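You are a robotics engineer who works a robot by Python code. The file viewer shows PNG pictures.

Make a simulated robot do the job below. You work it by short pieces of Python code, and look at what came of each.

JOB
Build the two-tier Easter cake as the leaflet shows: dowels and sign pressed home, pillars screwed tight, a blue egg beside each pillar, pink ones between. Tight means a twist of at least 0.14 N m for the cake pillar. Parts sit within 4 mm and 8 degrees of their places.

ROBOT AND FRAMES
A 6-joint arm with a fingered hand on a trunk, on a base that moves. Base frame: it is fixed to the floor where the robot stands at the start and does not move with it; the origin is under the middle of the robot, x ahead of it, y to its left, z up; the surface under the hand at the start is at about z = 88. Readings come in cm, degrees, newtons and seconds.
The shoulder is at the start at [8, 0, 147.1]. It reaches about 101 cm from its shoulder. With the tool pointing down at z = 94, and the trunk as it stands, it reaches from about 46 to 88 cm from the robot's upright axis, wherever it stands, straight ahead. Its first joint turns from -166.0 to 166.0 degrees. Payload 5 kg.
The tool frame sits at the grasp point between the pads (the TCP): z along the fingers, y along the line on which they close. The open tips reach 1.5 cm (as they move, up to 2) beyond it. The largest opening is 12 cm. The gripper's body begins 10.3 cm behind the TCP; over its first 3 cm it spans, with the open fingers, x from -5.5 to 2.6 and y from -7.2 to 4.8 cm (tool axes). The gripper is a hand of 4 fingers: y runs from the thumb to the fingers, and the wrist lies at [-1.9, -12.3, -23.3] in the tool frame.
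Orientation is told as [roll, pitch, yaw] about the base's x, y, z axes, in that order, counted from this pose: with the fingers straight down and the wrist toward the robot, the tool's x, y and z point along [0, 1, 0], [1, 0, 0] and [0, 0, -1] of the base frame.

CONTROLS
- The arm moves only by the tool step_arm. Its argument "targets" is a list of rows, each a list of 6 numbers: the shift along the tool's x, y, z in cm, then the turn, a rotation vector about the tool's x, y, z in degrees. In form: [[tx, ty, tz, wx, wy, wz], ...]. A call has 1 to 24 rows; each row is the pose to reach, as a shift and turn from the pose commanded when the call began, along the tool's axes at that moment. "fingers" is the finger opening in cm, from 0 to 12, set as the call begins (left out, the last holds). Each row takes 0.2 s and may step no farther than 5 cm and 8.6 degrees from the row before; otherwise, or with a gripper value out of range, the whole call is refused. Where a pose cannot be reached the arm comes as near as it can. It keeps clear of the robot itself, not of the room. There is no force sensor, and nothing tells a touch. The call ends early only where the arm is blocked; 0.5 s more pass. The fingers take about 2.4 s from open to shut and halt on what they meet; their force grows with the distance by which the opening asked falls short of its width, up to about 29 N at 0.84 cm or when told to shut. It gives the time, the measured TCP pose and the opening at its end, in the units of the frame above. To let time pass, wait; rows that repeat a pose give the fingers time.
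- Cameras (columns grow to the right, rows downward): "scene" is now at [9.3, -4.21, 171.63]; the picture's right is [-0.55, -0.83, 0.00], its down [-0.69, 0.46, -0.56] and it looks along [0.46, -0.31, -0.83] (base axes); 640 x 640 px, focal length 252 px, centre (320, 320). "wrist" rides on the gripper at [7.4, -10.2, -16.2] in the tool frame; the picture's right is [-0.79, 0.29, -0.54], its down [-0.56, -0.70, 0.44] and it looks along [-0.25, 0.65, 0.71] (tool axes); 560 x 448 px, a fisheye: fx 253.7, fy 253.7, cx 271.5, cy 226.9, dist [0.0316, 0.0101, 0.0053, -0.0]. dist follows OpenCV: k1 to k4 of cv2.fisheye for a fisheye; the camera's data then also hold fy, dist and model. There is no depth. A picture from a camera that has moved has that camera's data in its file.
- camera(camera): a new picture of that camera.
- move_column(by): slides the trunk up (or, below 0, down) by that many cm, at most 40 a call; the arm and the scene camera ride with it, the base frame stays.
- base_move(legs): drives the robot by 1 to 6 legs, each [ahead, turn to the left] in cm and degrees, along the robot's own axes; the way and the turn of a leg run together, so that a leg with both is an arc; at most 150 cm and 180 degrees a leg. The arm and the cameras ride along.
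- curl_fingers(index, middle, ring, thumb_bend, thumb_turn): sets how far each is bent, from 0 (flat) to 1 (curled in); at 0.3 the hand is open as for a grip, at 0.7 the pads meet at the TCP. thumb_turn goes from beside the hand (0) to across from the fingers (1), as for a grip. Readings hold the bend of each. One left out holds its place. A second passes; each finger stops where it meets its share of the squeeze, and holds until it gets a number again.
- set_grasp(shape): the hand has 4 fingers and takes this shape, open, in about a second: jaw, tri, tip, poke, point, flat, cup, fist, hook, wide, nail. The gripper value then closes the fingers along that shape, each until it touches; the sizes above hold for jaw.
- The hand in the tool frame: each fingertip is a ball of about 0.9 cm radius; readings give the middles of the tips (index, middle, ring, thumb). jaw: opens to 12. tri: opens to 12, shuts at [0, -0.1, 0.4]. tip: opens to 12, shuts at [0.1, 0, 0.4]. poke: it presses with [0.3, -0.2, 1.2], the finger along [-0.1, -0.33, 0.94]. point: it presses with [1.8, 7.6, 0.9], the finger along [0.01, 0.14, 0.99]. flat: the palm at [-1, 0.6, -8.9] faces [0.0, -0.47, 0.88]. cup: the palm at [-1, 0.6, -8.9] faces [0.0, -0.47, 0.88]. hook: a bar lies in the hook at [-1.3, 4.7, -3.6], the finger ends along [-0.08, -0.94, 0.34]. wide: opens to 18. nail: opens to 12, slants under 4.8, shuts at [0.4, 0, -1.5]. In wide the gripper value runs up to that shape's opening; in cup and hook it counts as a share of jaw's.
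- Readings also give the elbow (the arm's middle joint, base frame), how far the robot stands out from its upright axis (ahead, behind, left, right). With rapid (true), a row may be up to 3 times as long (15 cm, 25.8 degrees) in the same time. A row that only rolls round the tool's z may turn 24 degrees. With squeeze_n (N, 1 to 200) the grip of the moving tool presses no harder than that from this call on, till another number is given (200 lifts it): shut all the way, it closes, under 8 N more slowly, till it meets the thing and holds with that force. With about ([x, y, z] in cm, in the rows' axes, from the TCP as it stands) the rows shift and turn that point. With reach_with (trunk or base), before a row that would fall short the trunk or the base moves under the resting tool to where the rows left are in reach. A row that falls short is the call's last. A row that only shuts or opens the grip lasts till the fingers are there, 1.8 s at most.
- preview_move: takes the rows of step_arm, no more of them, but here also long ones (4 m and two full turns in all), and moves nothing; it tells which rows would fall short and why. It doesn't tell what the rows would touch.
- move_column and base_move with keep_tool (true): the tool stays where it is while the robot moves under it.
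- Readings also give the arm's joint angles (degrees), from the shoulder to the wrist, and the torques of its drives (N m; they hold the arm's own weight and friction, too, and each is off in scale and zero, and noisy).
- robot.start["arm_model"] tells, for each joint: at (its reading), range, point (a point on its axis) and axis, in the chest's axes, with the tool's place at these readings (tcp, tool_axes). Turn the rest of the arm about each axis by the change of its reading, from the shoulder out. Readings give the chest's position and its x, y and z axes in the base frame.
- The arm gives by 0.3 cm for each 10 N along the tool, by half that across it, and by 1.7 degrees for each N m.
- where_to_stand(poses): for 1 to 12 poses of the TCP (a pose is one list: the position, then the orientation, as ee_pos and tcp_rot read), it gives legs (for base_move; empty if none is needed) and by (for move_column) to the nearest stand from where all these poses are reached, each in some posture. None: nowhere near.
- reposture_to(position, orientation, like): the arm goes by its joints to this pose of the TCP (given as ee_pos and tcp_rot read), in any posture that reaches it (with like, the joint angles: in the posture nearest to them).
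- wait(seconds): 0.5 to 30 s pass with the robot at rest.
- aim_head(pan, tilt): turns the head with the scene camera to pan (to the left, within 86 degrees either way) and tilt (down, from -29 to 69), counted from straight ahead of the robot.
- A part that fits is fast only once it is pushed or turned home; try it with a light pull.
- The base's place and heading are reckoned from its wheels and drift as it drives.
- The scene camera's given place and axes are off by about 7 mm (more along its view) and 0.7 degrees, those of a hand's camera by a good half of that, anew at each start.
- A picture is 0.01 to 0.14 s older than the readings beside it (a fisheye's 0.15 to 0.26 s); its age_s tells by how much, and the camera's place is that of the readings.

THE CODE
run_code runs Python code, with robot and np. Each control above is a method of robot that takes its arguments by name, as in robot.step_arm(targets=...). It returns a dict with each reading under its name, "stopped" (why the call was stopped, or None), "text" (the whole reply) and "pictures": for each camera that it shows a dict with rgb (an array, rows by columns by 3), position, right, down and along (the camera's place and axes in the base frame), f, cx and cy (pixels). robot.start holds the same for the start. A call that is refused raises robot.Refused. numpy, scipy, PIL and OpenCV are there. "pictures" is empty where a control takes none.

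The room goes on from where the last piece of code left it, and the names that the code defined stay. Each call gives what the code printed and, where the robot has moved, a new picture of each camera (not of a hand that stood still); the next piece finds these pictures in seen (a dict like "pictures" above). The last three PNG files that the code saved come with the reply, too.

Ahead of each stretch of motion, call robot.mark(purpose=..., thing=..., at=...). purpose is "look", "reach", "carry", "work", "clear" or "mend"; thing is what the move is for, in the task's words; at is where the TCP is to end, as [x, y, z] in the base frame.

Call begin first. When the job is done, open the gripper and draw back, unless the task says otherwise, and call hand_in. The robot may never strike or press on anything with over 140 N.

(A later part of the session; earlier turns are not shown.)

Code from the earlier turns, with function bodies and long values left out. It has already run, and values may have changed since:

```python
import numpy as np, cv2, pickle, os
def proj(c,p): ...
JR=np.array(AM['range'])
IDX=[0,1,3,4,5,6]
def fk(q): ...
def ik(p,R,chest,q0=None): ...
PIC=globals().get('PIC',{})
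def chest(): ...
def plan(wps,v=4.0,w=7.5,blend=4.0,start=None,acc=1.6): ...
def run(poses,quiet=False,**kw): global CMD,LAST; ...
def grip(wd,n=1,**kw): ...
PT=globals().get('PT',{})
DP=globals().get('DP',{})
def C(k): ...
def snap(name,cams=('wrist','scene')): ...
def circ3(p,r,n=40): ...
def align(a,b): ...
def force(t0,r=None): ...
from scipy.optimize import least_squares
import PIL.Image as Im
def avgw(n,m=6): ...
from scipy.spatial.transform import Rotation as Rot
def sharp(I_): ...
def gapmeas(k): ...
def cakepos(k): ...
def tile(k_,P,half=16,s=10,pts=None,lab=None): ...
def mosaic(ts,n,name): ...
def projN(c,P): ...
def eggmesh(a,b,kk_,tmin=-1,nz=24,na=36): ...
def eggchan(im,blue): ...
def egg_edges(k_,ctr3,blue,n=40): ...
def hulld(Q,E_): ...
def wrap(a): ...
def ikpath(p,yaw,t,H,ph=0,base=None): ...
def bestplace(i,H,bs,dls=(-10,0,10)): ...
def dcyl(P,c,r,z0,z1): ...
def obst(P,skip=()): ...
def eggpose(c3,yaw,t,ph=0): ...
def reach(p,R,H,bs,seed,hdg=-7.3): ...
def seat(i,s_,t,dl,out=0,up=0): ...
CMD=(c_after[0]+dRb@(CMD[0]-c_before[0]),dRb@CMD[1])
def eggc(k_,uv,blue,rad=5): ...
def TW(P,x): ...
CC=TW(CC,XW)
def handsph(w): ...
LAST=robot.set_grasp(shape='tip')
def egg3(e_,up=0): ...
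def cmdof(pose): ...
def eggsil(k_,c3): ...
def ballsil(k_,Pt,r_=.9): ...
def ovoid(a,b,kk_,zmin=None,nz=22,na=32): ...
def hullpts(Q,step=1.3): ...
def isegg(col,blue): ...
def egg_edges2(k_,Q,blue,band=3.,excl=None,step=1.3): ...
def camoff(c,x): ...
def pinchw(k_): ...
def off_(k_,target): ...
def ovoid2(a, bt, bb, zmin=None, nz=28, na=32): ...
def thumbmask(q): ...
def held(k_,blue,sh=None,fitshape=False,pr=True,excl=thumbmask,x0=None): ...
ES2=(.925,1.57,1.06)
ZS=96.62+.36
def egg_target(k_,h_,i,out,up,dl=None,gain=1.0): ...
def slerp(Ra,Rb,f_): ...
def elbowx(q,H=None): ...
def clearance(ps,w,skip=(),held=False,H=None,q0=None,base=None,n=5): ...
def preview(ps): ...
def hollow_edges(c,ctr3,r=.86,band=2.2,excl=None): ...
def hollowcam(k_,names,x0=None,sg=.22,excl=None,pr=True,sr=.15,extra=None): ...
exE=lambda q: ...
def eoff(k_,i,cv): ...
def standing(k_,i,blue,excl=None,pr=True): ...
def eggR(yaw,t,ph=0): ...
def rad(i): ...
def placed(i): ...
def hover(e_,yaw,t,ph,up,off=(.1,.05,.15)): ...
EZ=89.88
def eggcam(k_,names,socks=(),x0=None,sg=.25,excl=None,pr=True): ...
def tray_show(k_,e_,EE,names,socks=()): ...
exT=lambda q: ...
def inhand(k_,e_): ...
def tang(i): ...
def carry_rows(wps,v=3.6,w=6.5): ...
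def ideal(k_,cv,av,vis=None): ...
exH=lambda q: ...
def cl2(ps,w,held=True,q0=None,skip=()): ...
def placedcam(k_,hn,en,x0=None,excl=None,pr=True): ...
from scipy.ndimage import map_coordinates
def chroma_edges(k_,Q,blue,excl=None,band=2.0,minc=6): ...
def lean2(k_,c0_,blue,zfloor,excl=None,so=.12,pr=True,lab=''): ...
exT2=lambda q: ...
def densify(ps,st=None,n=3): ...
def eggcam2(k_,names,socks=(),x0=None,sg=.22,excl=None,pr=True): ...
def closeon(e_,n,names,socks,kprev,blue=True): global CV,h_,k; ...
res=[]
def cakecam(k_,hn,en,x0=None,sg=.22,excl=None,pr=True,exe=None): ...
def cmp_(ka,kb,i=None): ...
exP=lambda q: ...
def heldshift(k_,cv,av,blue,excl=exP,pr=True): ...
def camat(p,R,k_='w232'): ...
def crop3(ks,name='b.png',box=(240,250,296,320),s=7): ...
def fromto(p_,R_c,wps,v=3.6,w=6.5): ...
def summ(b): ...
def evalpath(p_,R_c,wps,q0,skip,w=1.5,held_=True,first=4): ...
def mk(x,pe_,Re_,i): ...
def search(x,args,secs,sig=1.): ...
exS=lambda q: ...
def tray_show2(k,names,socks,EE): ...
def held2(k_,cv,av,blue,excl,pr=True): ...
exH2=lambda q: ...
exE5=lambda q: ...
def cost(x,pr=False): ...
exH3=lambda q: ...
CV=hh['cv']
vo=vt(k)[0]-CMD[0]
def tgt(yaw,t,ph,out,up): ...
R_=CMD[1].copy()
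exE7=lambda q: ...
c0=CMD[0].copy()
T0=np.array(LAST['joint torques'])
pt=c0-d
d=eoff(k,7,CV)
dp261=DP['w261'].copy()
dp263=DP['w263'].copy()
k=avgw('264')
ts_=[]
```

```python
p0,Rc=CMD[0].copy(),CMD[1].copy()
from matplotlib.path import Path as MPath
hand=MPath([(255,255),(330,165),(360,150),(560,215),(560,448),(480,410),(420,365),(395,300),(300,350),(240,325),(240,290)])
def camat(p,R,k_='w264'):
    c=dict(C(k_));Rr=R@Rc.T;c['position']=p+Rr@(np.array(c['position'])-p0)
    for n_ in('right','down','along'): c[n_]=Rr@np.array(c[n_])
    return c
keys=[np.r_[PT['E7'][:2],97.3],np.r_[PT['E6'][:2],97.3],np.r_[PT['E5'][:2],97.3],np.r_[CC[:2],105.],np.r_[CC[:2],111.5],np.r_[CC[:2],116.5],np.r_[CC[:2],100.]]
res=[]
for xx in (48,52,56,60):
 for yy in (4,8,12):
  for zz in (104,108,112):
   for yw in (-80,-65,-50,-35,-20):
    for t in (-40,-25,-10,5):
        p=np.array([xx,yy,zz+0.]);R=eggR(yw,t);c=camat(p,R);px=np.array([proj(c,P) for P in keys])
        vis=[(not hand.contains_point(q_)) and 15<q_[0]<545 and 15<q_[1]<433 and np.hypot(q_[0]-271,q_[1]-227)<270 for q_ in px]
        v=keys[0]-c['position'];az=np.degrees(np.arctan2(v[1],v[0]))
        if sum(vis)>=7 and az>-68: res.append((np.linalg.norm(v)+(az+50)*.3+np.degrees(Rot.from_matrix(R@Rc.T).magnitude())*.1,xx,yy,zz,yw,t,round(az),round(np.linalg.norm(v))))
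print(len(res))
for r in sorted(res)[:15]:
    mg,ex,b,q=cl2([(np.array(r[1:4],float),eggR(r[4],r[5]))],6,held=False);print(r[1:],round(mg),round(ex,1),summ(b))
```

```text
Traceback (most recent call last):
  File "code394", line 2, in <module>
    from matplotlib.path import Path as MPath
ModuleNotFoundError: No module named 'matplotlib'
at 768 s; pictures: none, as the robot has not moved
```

```python
import cv2
hand=np.array([(255,255),(330,165),(360,150),(560,215),(560,448),(480,410),(420,365),(395,300),(300,350),(240,325),(240,290)],np.float32)
def camat(p,R,k_='w264'):
    c=dict(C(k_));Rr=R@Rc.T;c['position']=p+Rr@(np.array(c['position'])-p0)
    for n_ in('right','down','along'): c[n_]=Rr@np.array(c[n_])
    return c
keys=[np.r_[PT['E7'][:2],97.3],np.r_[PT['E6'][:2],97.3],np.r_[PT['E5'][:2],97.3],np.r_[CC[:2],105.],np.r_[CC[:2],111.5],np.r_[CC[:2],116.5],np.r_[CC[:2],100.]]
res=[]
for xx in (48,52,56,60,64):
 for yy in (4,8,12):
  for zz in (104,108,112):
   for yw in (-80,-65,-50,-35,-20):
    for t in (-40,-25,-10,5):
        p=np.array([xx,yy,zz+0.]);R=eggR(yw,t);c=camat(p,R);px=np.array([proj(c,P) for P in keys])
        vis=[cv2.pointPolygonTest(hand,(float(q_[0]),float(q_[1])),True)<-8 and 15<q_[0]<545 and 15<q_[1]<433 and np.hypot(q_[0]-271,q_[1]-227)<270 for q_ in px]
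        v=keys[0]-c['position'];az=np.degrees(np.arctan2(v[1],v[0]))
        if sum(vis)>=7 and az>-72: res.append((np.linalg.norm(v)+(az+50)*-.3+np.degrees(Rot.from_matrix(R@Rc.T).magnitude())*.1,xx,yy,zz,yw,t,round(az),round(np.linalg.norm(v))))
print(len(res))
for r in sorted(res)[:15]:
    mg,ex,b,q=cl2([(np.array(r[1:4],float),eggR(r[4],r[5]))],6,held=False);print(r[1:],round(mg),round(ex,1),summ(b))
```

```text
94
(48, 4, 104, -65, -40, -69, 32) -99 33.1 {'plate': 4.8, 'pill': 6.0, 'top': 6.2, 'P5': 7.9, 'base': 8.6, 'sign': 9.2, 'stud': 9.7}
(48, 4, 104, -80, -25, -69, 31) -99 34.3 {'plate': 5.2, 'top': 6.5, 'pill': 6.7, 'P5': 8.8, 'base': 9.0, 'sign': 9.1, 'P4': 10.0}
(48, 4, 104, -65, -25, -64, 34) -99 32.4 {'plate': 5.1, 'top': 6.3, 'pill': 6.4, 'P5': 8.3, 'base': 8.6, 'sign': 9.0, 'stud': 9.9}
(48, 4, 104, -50, -25, -58, 37) -99 12.4 {'plate': 5.7, 'top': 6.9, 'pill': 6.9, 'P5': 8.2, 'base': 8.5, 'sign': 9.5, 'stud': 10.0}
(48, 4, 104, -80, -10, -61, 34) -99 10.8 {'plate': 5.9, 'top': 7.0, 'pill': 7.5, 'base': 8.9, 'P5': 9.0, 'sign': 9.5, 'P4': 10.2}
(48, 4, 108, -65, -40, -69, 34) -99 34.0 {'top': 6.2, 'plate': 6.6, 'pill': 7.8, 'sign': 8.2, 'P5': 11.2, 'base': 11.9, 'P4': 12.7}
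(52, 4, 104, -65, -25, -71, 33) -99 16.0 {'plate': 3.2, 'top': 4.3, 'pill': 4.6, 'P5': 6.3, 'base': 7.1, 'sign': 7.2, 'stud': 8.2}
(48, 4, 104, -65, -10, -57, 36) -99 10.9 {'plate': 5.5, 'top': 6.6, 'pill': 6.9, 'P5': 8.4, 'base': 8.6, 'sign': 9.1, 'stud': 10.1}
(48, 4, 104, -50, -10, -52, 39) -99 10.9 {'plate': 5.7, 'top': 6.8, 'pill': 7.0, 'P5': 8.2, 'base': 8.5, 'sign': 9.3, 'stud': 10.0}
(52, 4, 104, -65, -10, -64, 35) -99 14.0 {'plate': 3.4, 'top': 4.3, 'pill': 4.7, 'P5': 6.3, 'sign': 6.9, 'base': 7.1, 'stud': 8.1}
(52, 4, 104, -80, -10, -69, 33) -99 14.1 {'plate': 3.4, 'top': 4.3, 'pill': 4.7, 'P5': 6.5, 'sign': 7.0, 'base': 7.2, 'stud': 8.4}
(48, 4, 104, -80, 5, -53, 36) -99 9.6 {'plate': 6.6, 'top': 7.7, 'pill': 8.3, 'base': 8.9, 'P5': 9.0, 'sign': 10.1, 'P4': 10.3}
(52, 4, 104, -65, 5, -55, 36) -99 12.5 {'plate': 3.6, 'top': 4.4, 'pill': 4.9, 'P5': 6.3, 'sign': 6.9, 'base': 7.1, 'stud': 8.1}
(48, 4, 108, -80, -25, -69, 34) -99 35.2 {'top': 6.5, 'plate': 7.2, 'sign': 8.5, 'pill': 8.6, 'P5': 11.7, 'base': 12.1, 'P4': 12.7}
(48, 4, 104, -65, 5, -49, 38) -99 9.6 {'plate': 5.9, 'top': 6.9, 'pill': 7.4, 'P5': 8.4, 'base': 8.6, 'sign': 9.3, 'stud': 10.1}
at 768 s; pictures: none, as the robot has not moved
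```

```python
res=[];c0_=chest();qn=np.array(LAST['joint angles'],float)
for xx in (52,56,60,64,68):
 for yy in (2,6,10):
  for zz in (100.5,104,108):
   for yw in (-50,-35,-20,-5,10):
    for t in (-55,-45,-30,-15,0):
        p=np.array([xx,yy,zz+0.]);R=eggR(yw,t);c=camat(p,R);px=np.array([proj(c,P) for P in keys])
        vis=[cv2.pointPolygonTest(hand,(float(q_[0]),float(q_[1])),True)<-8 and 15<q_[0]<545 and 15<q_[1]<433 and np.hypot(q_[0]-271,q_[1]-227)<270 for q_ in px]
        v=keys[0]-c['position'];az=np.degrees(np.arctan2(v[1],v[0]))
        if vis[0] and az>-72:
            q,e,pts=ik(p,R,c0_,qn);mg=min(np.minimum(q-JR[:,0],JR[:,1]-q)[IDX].min(),q[3]-10) if e<.05 else -99
            if mg>5 and fk(q)[2][3][0]>3: res.append((np.linalg.norm(v)+(az+50)*-.3-sum(vis)*1.5,xx,yy,zz,yw,t,round(az),round(np.linalg.norm(v)),''.join('%d'%v_ for v_ in vis),px[0].round()))
print(len(res))
for r in sorted(res,key=lambda r:r[0])[:22]:
    mg,ex,b,q=cl2([(np.array(r[1:4],float),eggR(r[4],r[5]))],6,held=False);print(r[1:],round(mg),round(ex,1),round(min(b.values()),1))
```

```text
144
(68, 2, 104, 10, -55, -60, 30, '1111111', array([211., 312.])) 35 18.5 4.5
(64, 2, 104, 10, -55, -54, 32, '1111111', array([225., 288.])) 32 15.8 4.2
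(68, 2, 108, 10, -55, -60, 31, '1111111', array([181., 302.])) 32 18.8 4.7
(64, 2, 108, 10, -55, -54, 33, '1111111', array([197., 279.])) 29 16.2 4.5
(68, 2, 104, 10, -45, -59, 30, '1111101', array([225., 320.])) 36 18.4 4.5
(64, 2, 108, 10, -45, -53, 34, '1111111', array([212., 289.])) 28 16.4 4.5
(68, 2, 108, 10, -45, -59, 32, '1111111', array([197., 312.])) 31 19.0 4.8
(60, 2, 104, 10, -55, -48, 34, '1110111', array([237., 266.])) 29 13.5 5.1
(60, 2, 108, 10, -45, -47, 36, '1111111', array([225., 269.])) 25 13.9 5.4
(68, 2, 108, 10, -15, -55, 33, '1111101', array([248., 338.])) 29 20.1 4.9
(64, 2, 104, -5, -55, -64, 32, '1111111', array([231., 268.])) 21 19.6 5.2
(60, 2, 108, 10, -55, -48, 36, '1111011', array([211., 259.])) 25 13.9 5.4
(68, 2, 108, 10, -30, -58, 33, '1111101', array([222., 326.])) 30 19.5 4.8
(68, 2, 104, -5, -55, -71, 31, '1111111', array([219., 295.])) 24 22.4 5.4
(64, 6, 104, 10, -55, -58, 35, '1111111', array([227., 306.])) 30 16.8 8.1
(64, 2, 108, -5, -55, -64, 34, '1111111', array([203., 260.])) 18 19.8 5.4
(64, 2, 108, -5, -45, -63, 34, '1111111', array([216., 271.])) 18 19.5 5.5
(52, 2, 100.5, -35, 0, -45, 35, '1100110', array([282., 167.])) 19 8.5 2.3
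(68, 2, 108, -5, -55, -71, 32, '1111111', array([190., 286.])) 21 22.5 5.6
(64, 10, 104, 10, 0, -54, 36, '1111101', array([348., 349.])) 35 17.0 9.8
(52, 2, 100.5, -50, 0, -50, 34, '1100110', array([252., 150.])) 10 10.5 1.5
(64, 6, 108, 10, -55, -58, 36, '1111111', array([201., 298.])) 26 17.1 8.3
at 768 s; pictures: none, as the robot has not moved
```

```python
st0=(p0+rad(7)*.5+[0,0,.5],Rc)
pE,RE_=np.array([64,7,108.]),eggR(10,-50,0)
ps=[st0]+plan([(p0+rad(7)*3.0+[0,0,1.7],Rc),(np.array([70,1.5,103.5]),eggR(-24,-46,-2)),(pE,RE_)],v=3.4,w=6.8,blend=2.0,start=st0)
n1=next(j for j,(p,R) in enumerate(ps) if np.linalg.norm(p-p0)>4.5)+1
q=clearance(densify([(p+vo,R) for p,R in ps[:n1]]),3.0,n=7);clearance(densify([(p+vo,R) for p,R in ps[n1-1:]]),8,q0=q,n=7);preview(ps);print(n1,len(ps))
mg,ex,b,q2=cl2([(p+vo,R) for p,R in ps[n1-1:]],8,held=False,q0=q)
if mg>5 and min(b.values())>1.5:
    robot.mark(purpose='clear',thing='cake',at=[float(v) for v in pE])
    run(ps[:n1]);run(ps[n1:]+[ps[-1]]*2,fingers=8)
    snap('265');snap('265');k=avgw('265',10)
    for n_ in ['E%d'%i for i in range(8)]: print(n_,proj(C(k),PT[n_]))
```

```text
rows 10 margin 15 elbow 32.3 step 6 [-37.  42.   0.  39. -56. -98.  49.] [('P7', (0.52, 0, 6)), ('base', (0.87, 0, 6)), ('stud', (0.94, 0, 6)), ('plate', (1.01, 0, 18)), ('pill', (1.72, 0, 20)), ('top', (2.38, 0, 18)), ('P6', (3.26, 0, 6))]
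rows 25 margin 17 elbow 17.6 step 3 [-51.  17.   0.  93. -57. -89.   3.] [('plate', (4.33, 0, 14)), ('P6', (4.39, 0, 6)), ('base', (4.45, 0, 6)), ('pill', (5.49, 0, 14)), ('P7', (5.66, 0, 0)), ('top', (5.78, 0, 14)), ('stud', (5.82, 0, 6))]
preview: every row is in reach
fingertips at the last pose, as now bent (base frame): [[66.2, 7.3, 107.9], [62.9, 10.6, 112.7], [62.6, 9.9, 115.0], [61.2, 6.4, 108.0]]
4 12
t 769.4 pos [70.55, -2.25, 101.59] rot [-44.2, -3.8, -36.9] w 2.66 q [-36.9, 40.5, 0.0, 42.6, -56.0, -98.8, 48.8] stop None
t 772.1 pos [63.79, 7.28, 108.16] rot [-50.2, -0.7, 10.3] w 8.24 q [-51.9, 15.5, 0.0, 93.7, -57.2, -89.0, 4.1] stop None
E0 [219.09 323.77]
E1 [215.98 357.91]
E2 [201.31 393.42]
E3 [179.03 417.2 ]
E4 [157.88 412.3 ]
E5 [156.26 369.26]
E6 [181.16 319.39]
E7 [207.65 304.83]
at 772 s; pictures: scene, wrist
```

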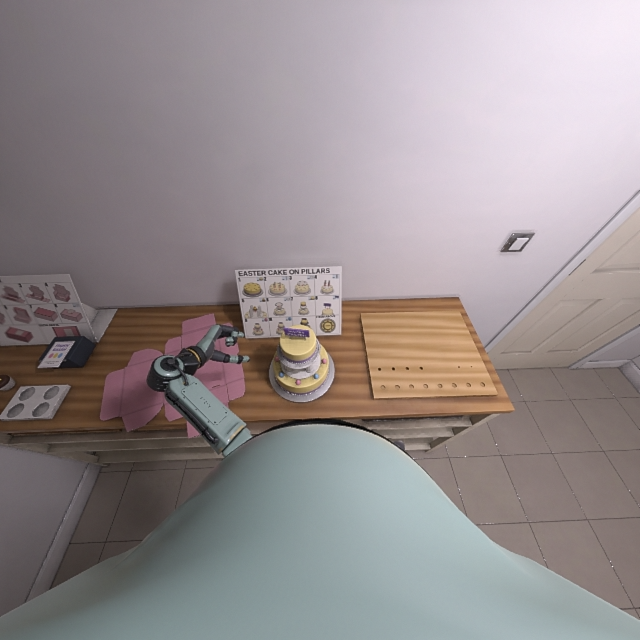

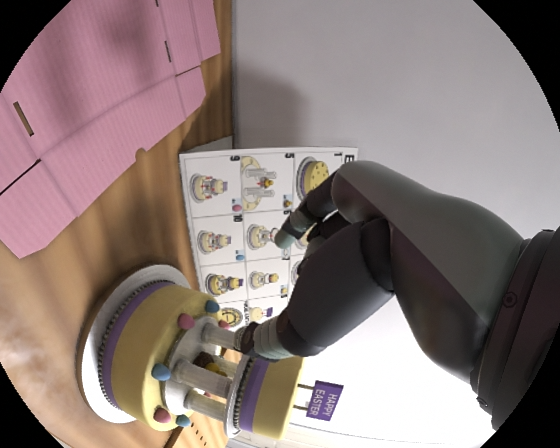

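```python
DP.pop(k,None);c=C(k)
obs={7:(213,307),6:(186,322),5:(161,372),4:(162,415)}
s=least_squares(lambda x:np.r_[np.concatenate([proj(camoff(c,x),np.r_[PT['E%d'%i][:2],97.45])-o for i,o in obs.items()]),x[:3]/.3,x[3:]/.3],np.zeros(6));print(s.x)
EE=cakecam(k,[],[7,6,5,4],x0=s.x,sg=.2)
for i in (7,6,5,4): lean2(k,np.r_[PT['E%d'%i][:2],ZS],i%2==1,96.62,lab='E%d'%i,so=.2)
c=C(k)
pts=np.concatenate([projN(c,circ3(np.r_[CC[:2],z],r,90)) for z,r in ((105.3,7.65),(111.2,6.1),(96.4,10.1))])
im=tile(k,np.r_[CC[:2],103.],half=135,s=4,pts=[pts]);Im.fromarray(np.ascontiguousarray(np.rot90(im))).save('b.png')
acc=np.mean([robot.camera(camera='scene')['pictures']['scene']['rgb'].astype(float) for _ in range(8)],0)
Im.fromarray(acc.round().astype(np.uint8)).crop((225,255,385,415)).resize((960,960),Im.BICUBIC).save('d.png')
```

```text
[ 0.05  0.02  0.07 -0.04  0.12  0.09]
w265 dp [ 0.   -0.1  -0.07 -0.12  0.03  0.26] n [46, 54, 59, 54] mad 0.25
w265 E7 offset [-0.04  0.1  -0.03] lean xy [-4.1 -4.6] sideways -5.9±1.9 away 1.8±6.0 view [ 0.53 -0.85] grow -0.34 n 46 mad 0.17
w265 E6 offset [ 0.08 -0.09 -0.03] lean xy [-0.8  4.8] sideways 1.4±1.4 away -4.6±4.5 view [ 0.44 -0.9 ] grow -0.18 n 53 mad 0.14
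w265 E5 offset [ 0.01 -0.02  0.01] lean xy [-2.1  2.2] sideways -1.6±1.3 away -2.6±4.1 view [ 0.21 -0.98] grow 0.01 n 58 mad 0.19
w265 E4 offset [-0.03  0.01 -0.03] lean xy [ 0.4 -6.6] sideways -0.0±1.4 away 6.6±6.4 view [ 0.06 -1.  ] grow -0.26 n 54 mad 0.24
at 772 s; pictures: c.png, b.png, d.png
```

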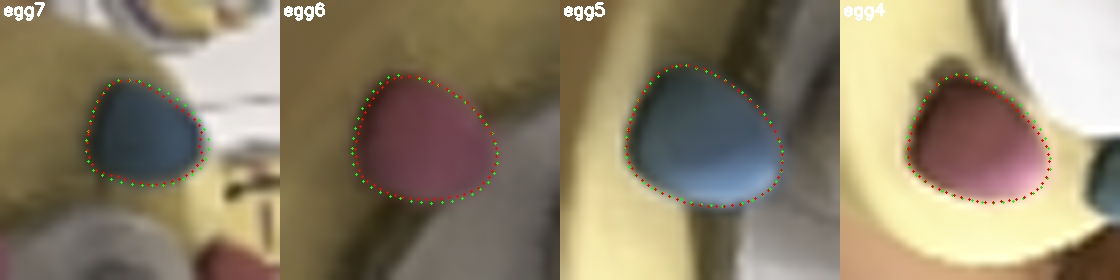

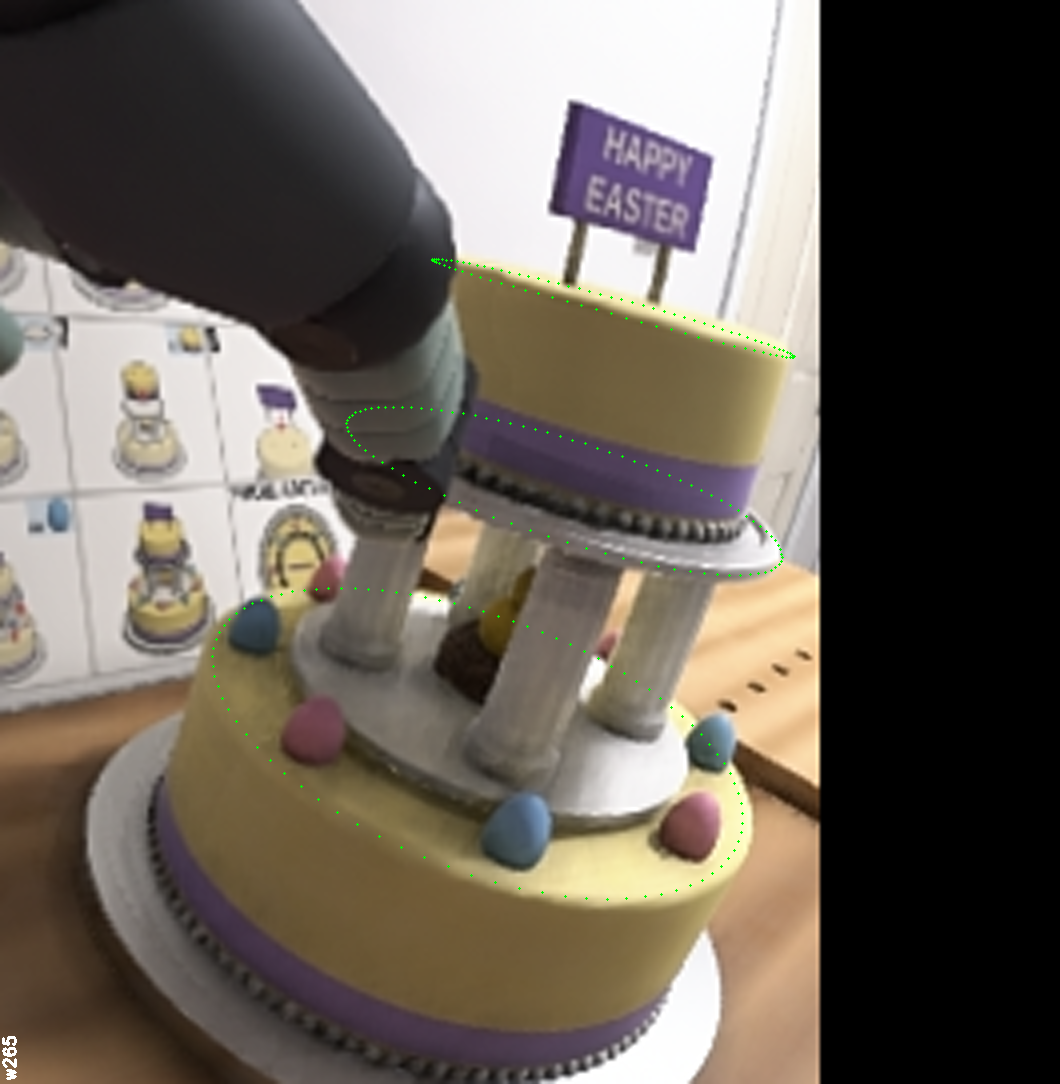

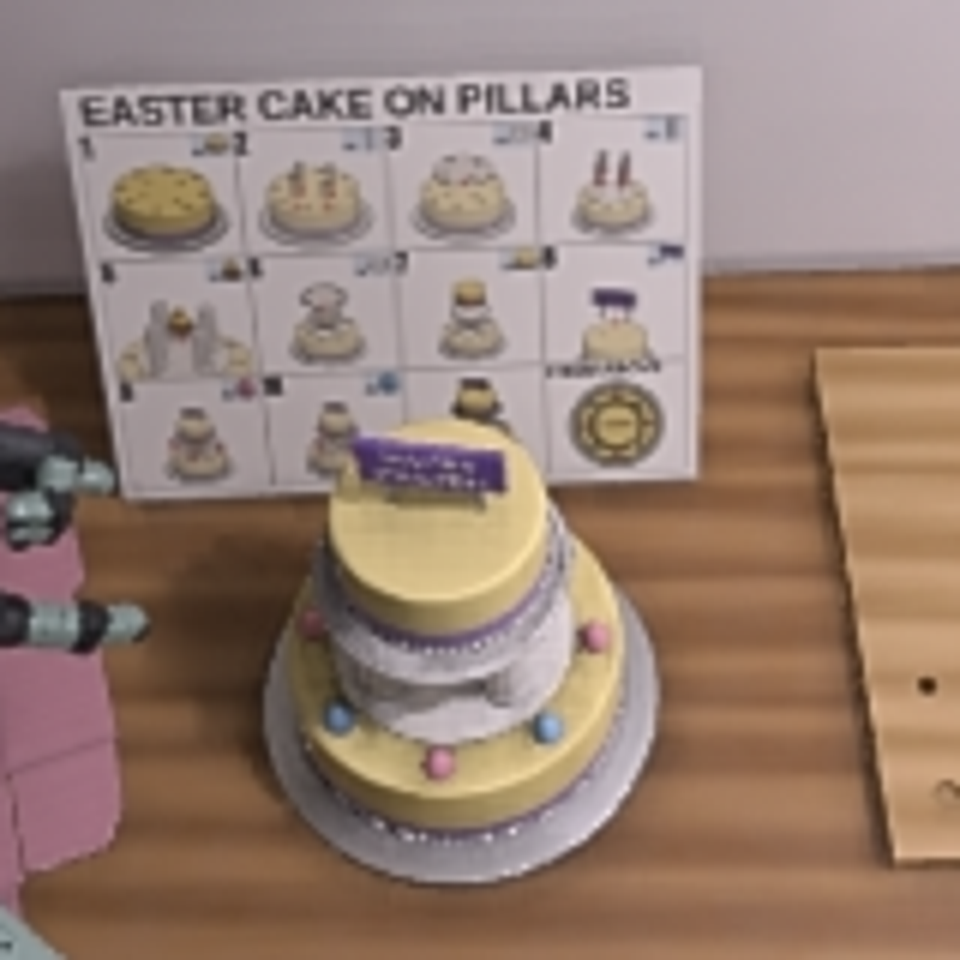

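```python
def matte_edges(k_,Q,gam,band=1.6,excl=None,w=None):
    im=(PIC[k_]['rgb'].astype(float)/255)**gam
    P_,N_=hullpts(Q,.8)[:2];out=[];ts=np.arange(-band-.8,band+.81,.1)
    for p,n in zip(P_,N_):
        if excl is not None and excl(p): continue
        v=np.array([map_coordinates(im[...,j],[p[1]+ts*n[1],p[0]+ts*n[0]],order=3,prefilter=False) for j in range(3)]).T
        if w is not None: v=v@w
        a=v[:6].mean(0);b=v[-6:].mean(0);dd=a-b
        if np.linalg.norm(dd)<.012: continue
        fr=np.clip((v-b)@dd/(dd@dd),0,1);out.append(p+n*(ts[0]+fr.sum()*.1-.05))
    return np.array(out)
def lean3(k_,c0_,gam,w=None,excl=None,lab='',zfloor=96.62,so=.2,away0=4.):
    x=np.zeros(6);v_=(c0_-C(k_)['position'])*[1,1,0];v_/=np.linalg.norm(v_);sd=np.array([-v_[1],v_[0]])
    def mesh(x):
        ax=np.array([np.tan(np.radians(x[3])),np.tan(np.radians(x[4])),1]);ax/=np.linalg.norm(ax)
        M_=c0_+x[:3]+ovoid2(*ES2,nz=60)@align(np.array([0,0,1.]),ax).T;M_[:,2]=np.maximum(M_[:,2],zfloor);return M_
    for it in range(3):
        E_=matte_edges(k_,projN(C(k_),mesh(x)),gam,w=w,excl=excl)
        s=least_squares(lambda x:np.r_[(hulld(projN(C(k_),mesh(x)),E_)-x[5])/.3,x[:3]/so,x[3:5]@sd/15,x[3:5]@v_[:2]/away0,x[5]/.4],x,loss='soft_l1');x=s.x
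    print('%s %s gam %.1f %s sideways %.1f grow %.2f mad %.2f'%(k_,lab,gam,'chroma' if w is not None else 'rgb',x[3:5]@sd,x[5],np.median(abs(s.fun))));return dict(E=E_,sil=hullpts(projN(C(k_),mesh(x)))[0],x=x)
WC=np.array([[1,0],[-1,1],[0,-1.]]);ts_=[]
for i in (7,6,5,4,3):
    c_=np.r_[PT['E%d'%i][:2],ZS]
    for gam,w in ((1,None),(2.2,None),(1,WC),(2.2,WC)):
        r_=lean3('w265',c_,gam,w,lab='E%d'%i)
        if i==7: ts_.append(tile('w265',c_+[0,0,.4],half=11,s=20,pts=[r_['sil'],r_['E']],lab='%.1f %s'%(gam,w is not None)))
mosaic(ts_,2,'b.png')
```

```text
w265 E7 gam 1.0 rgb sideways 0.1 grow 0.11 mad 0.34
w265 E7 gam 2.2 rgb sideways -0.4 grow 0.31 mad 0.40
w265 E7 gam 1.0 chroma sideways -5.7 grow -0.27 mad 0.18
w265 E7 gam 2.2 chroma sideways -3.8 grow 0.03 mad 0.20
w265 E6 gam 1.0 rgb sideways -2.1 grow 0.15 mad 0.25
w265 E6 gam 2.2 rgb sideways -3.1 grow 0.13 mad 0.20
w265 E6 gam 1.0 chroma sideways 0.9 grow -0.12 mad 0.11
w265 E6 gam 2.2 chroma sideways -0.9 grow -0.06 mad 0.17
w265 E5 gam 1.0 rgb sideways 0.6 grow 0.09 mad 0.36
w265 E5 gam 2.2 rgb sideways -1.8 grow 0.05 mad 0.50
w265 E5 gam 1.0 chroma sideways -1.6 grow 0.01 mad 0.15
w265 E5 gam 2.2 chroma sideways -0.9 grow 0.06 mad 0.31
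w265 E4 gam 1.0 rgb sideways -2.1 grow 0.20 mad 0.56
w265 E4 gam 2.2 rgb sideways -2.4 grow 0.24 mad 0.71
w265 E4 gam 1.0 chroma sideways -1.6 grow -0.17 mad 0.30
w265 E4 gam 2.2 chroma sideways -2.4 grow 0.08 mad 0.51
w265 E3 gam 1.0 rgb sideways 6.6 grow -0.25 mad 0.93
w265 E3 gam 2.2 rgb sideways 7.3 grow -0.15 mad 0.78
w265 E3 gam 1.0 chroma sideways 7.3 grow -0.32 mad 0.31
w265 E3 gam 2.2 chroma sideways -0.1 grow 0.03 mad 0.32
at 772 s; pictures: b.png
```

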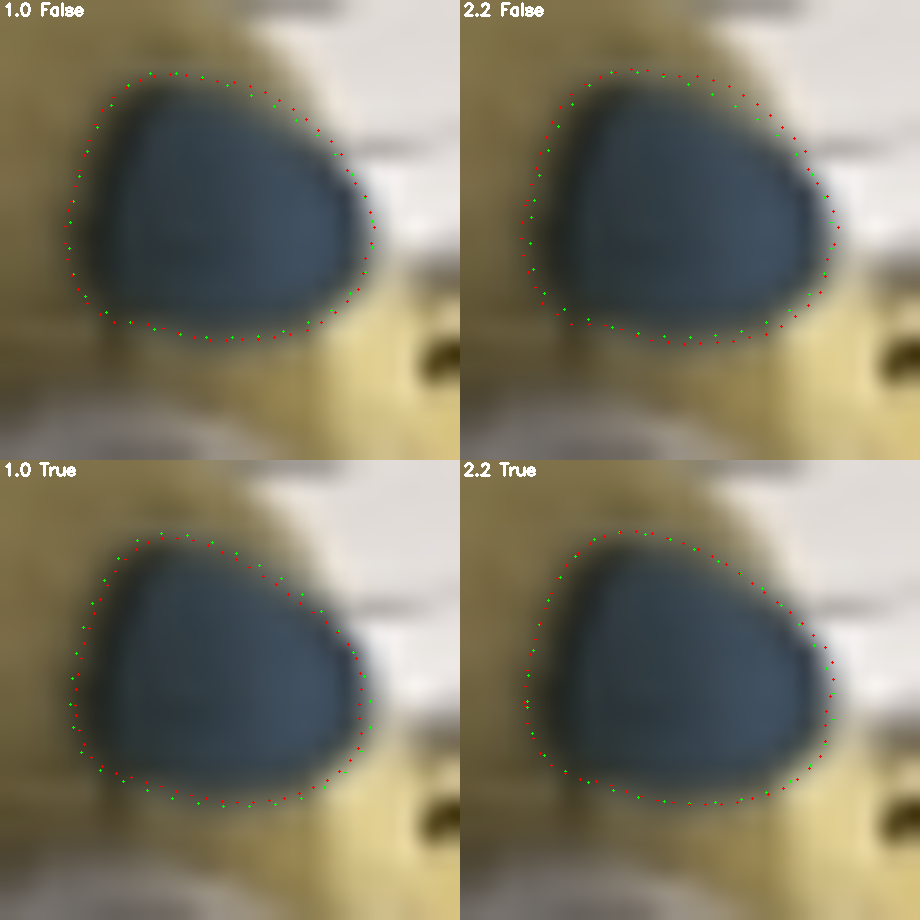

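```python
from scipy.ndimage import gaussian_filter,distance_transform_edt
def synthfit(k_,i,leans,gam=2.2,half=11,ss=6,show=None):
    c=C(k_);c0_=np.r_[PT['E%d'%i][:2],ZS];v_=(c0_-c['position'])*[1,1,0];v_/=np.linalg.norm(v_);sd=np.array([-v_[1],v_[0],0])
    ctr=np.round(proj(c,c0_+[0,0,.45])).astype(int);x0,y0=ctr-half;n=2*half+1
    im=(PIC[k_]['rgb'][y0:y0+n,x0:x0+n].astype(float)/255)**gam
    yy,xx=np.mgrid[:n,:n]
    def alpha(L,x):
        ax=np.array([0,0,1.])+sd*np.tan(np.radians(L));ax/=np.linalg.norm(ax)
        M_=c0_+ovoid2(*ES2,nz=40)@align(np.array([0,0,1.]),ax).T;M_[:,2]=np.maximum(M_[:,2],96.62)
        Q=projN(c,M_)+x[:2];G=np.c_[xx.ravel()+x0,yy.ravel()+y0].astype(float)
        return (hulld(Q,G)-x[2]).reshape(n,n)
    from scipy.special import erf
    d0=alpha(-3,np.zeros(3));out=[]
    def nconv(mask,s): 
        w=gaussian_filter(mask.astype(float),s)+1e-12;return np.stack([gaussian_filter(im[...,j]*mask,s)/w for j in range(3)],-1)
    F=nconv(d0<-1.4,.9);B=nconv(d0>1.4,.8);zone=(np.abs(d0)<1.5);con=np.linalg.norm(F-B,axis=-1)
    var=np.sqrt(np.maximum(gaussian_filter(((im-B)**2).sum(-1)*(d0>1.4),1.3)/(gaussian_filter((d0>1.4)*1.,1.3)+1e-12),0))
    a_obs=((im-B)*(F-B)).sum(-1)/con**2;wt=1/np.hypot(.06,(var*2+.004)/con)
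    def res(L,x): return ((a_obs-.5*(1-erf(alpha(L,x)/x[3]/2**.5)))*wt)[zone]
    s=least_squares(lambda x:np.r_[res(x[4],x),x[2]/.3],[0,0,0,.7,-2.],loss='soft_l1',diff_step=None,x_scale=[.1,.1,.1,.1,1])
    print(k_,'E%d'%i,'gam',gam,'lean %.1f +- %.1f'%(s.x[4],np.sqrt(np.linalg.inv(s.jac.T@s.jac)[4,4])),'grow %.2f blur %.2f rms %.2f'%(s.x[2],s.x[3],np.sqrt((s.fun**2).mean())))
for g in (1,2.2):
    for i in (7,6,5,4): synthfit('w265',i,None,gam=g,half=13)
for g in (1,2.2): synthfit('w233',3,None,gam=g,half=16);synthfit('w233',2,None,gam=g,half=16)
```

```text
w265 E7 gam 1 lean -0.4 +- 1.3 grow 0.00 blur 0.68 rms 0.53
w265 E6 gam 1 lean -2.8 +- 1.2 grow 0.05 blur 0.63 rms 0.83
w265 E5 gam 1 lean -0.5 +- 0.7 grow -0.01 blur 0.46 rms 0.82
w265 E4 gam 1 lean 0.2 +- 0.7 grow -0.21 blur 0.44 rms 0.91
w265 E7 gam 2.2 lean -0.3 +- 1.7 grow 0.20 blur 0.68 rms 0.44
w265 E6 gam 2.2 lean -4.2 +- 1.3 grow 0.12 blur 0.64 rms 0.62
w265 E5 gam 2.2 lean -0.2 +- 0.7 grow 0.00 blur 0.45 rms 0.79
w265 E4 gam 2.2 lean -0.5 +- 0.7 grow -0.12 blur 0.41 rms 0.83
w233 E3 gam 1 lean -2.3 +- 1.1 grow -0.00 blur 0.71 rms 0.96
w233 E2 gam 1 lean 1.4 +- 1.3 grow 0.22 blur 0.48 rms 1.33
w233 E3 gam 2.2 lean -2.5 +- 1.2 grow -0.11 blur 0.84 rms 0.95
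w233 E2 gam 2.2 lean -1.1 +- 1.5 grow 0.13 blur 0.49 rms 1.19
at 772 s; pictures: none, as the robot has not moved
```

```python
snap('266')
ks=[kk for kk in PIC if kk.startswith('s') and kk[1:] in('205','214','223','257','266')];print(ks)
def sh(a,b,box):
    A=cv2.cvtColor(PIC[a]['rgb'],cv2.COLOR_RGB2GRAY).astype(np.float32)[box[1]:box[3],box[0]:box[2]];B=cv2.cvtColor(PIC[b]['rgb'],cv2.COLOR_RGB2GRAY).astype(np.float32)[box[1]:box[3],box[0]:box[2]]
    W=np.eye(2,3,dtype=np.float32);cc,W=cv2.findTransformECC(A,B,W,cv2.MOTION_TRANSLATION,(3,100,1e-6),None,3);return W[:,2].round(2),round(cc,3)
for lab,box in (('top tier',(276,322,320,366)),('board',(266,384,338,406)),('leaflet',(250,264,345,320)),('tray',(358,310,400,360)),('left things',(0,275,100,420))):
    print(lab,sh(ks[0],'s266',box))
print(LAST['gripper_width'],LAST['ee_pos'])
```

```text
['s205', 's214', 's223', 's257', 's266']
top tier (array([0.37, 0.31], dtype=float32), 0.954)
board (array([0.19, 0.4 ], dtype=float32), 0.946)
leaflet (array([0.12, 0.02], dtype=float32), 0.993)
tray (array([0.12, 0.02], dtype=float32), 0.992)
left things (array([-0.06, -0.04], dtype=float32), 0.998)
8.24 [63.79, 7.28, 108.16]
at 772 s; pictures: none, as the robot has not moved
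```

Request:
hand_in()

```text
Handed in.
```

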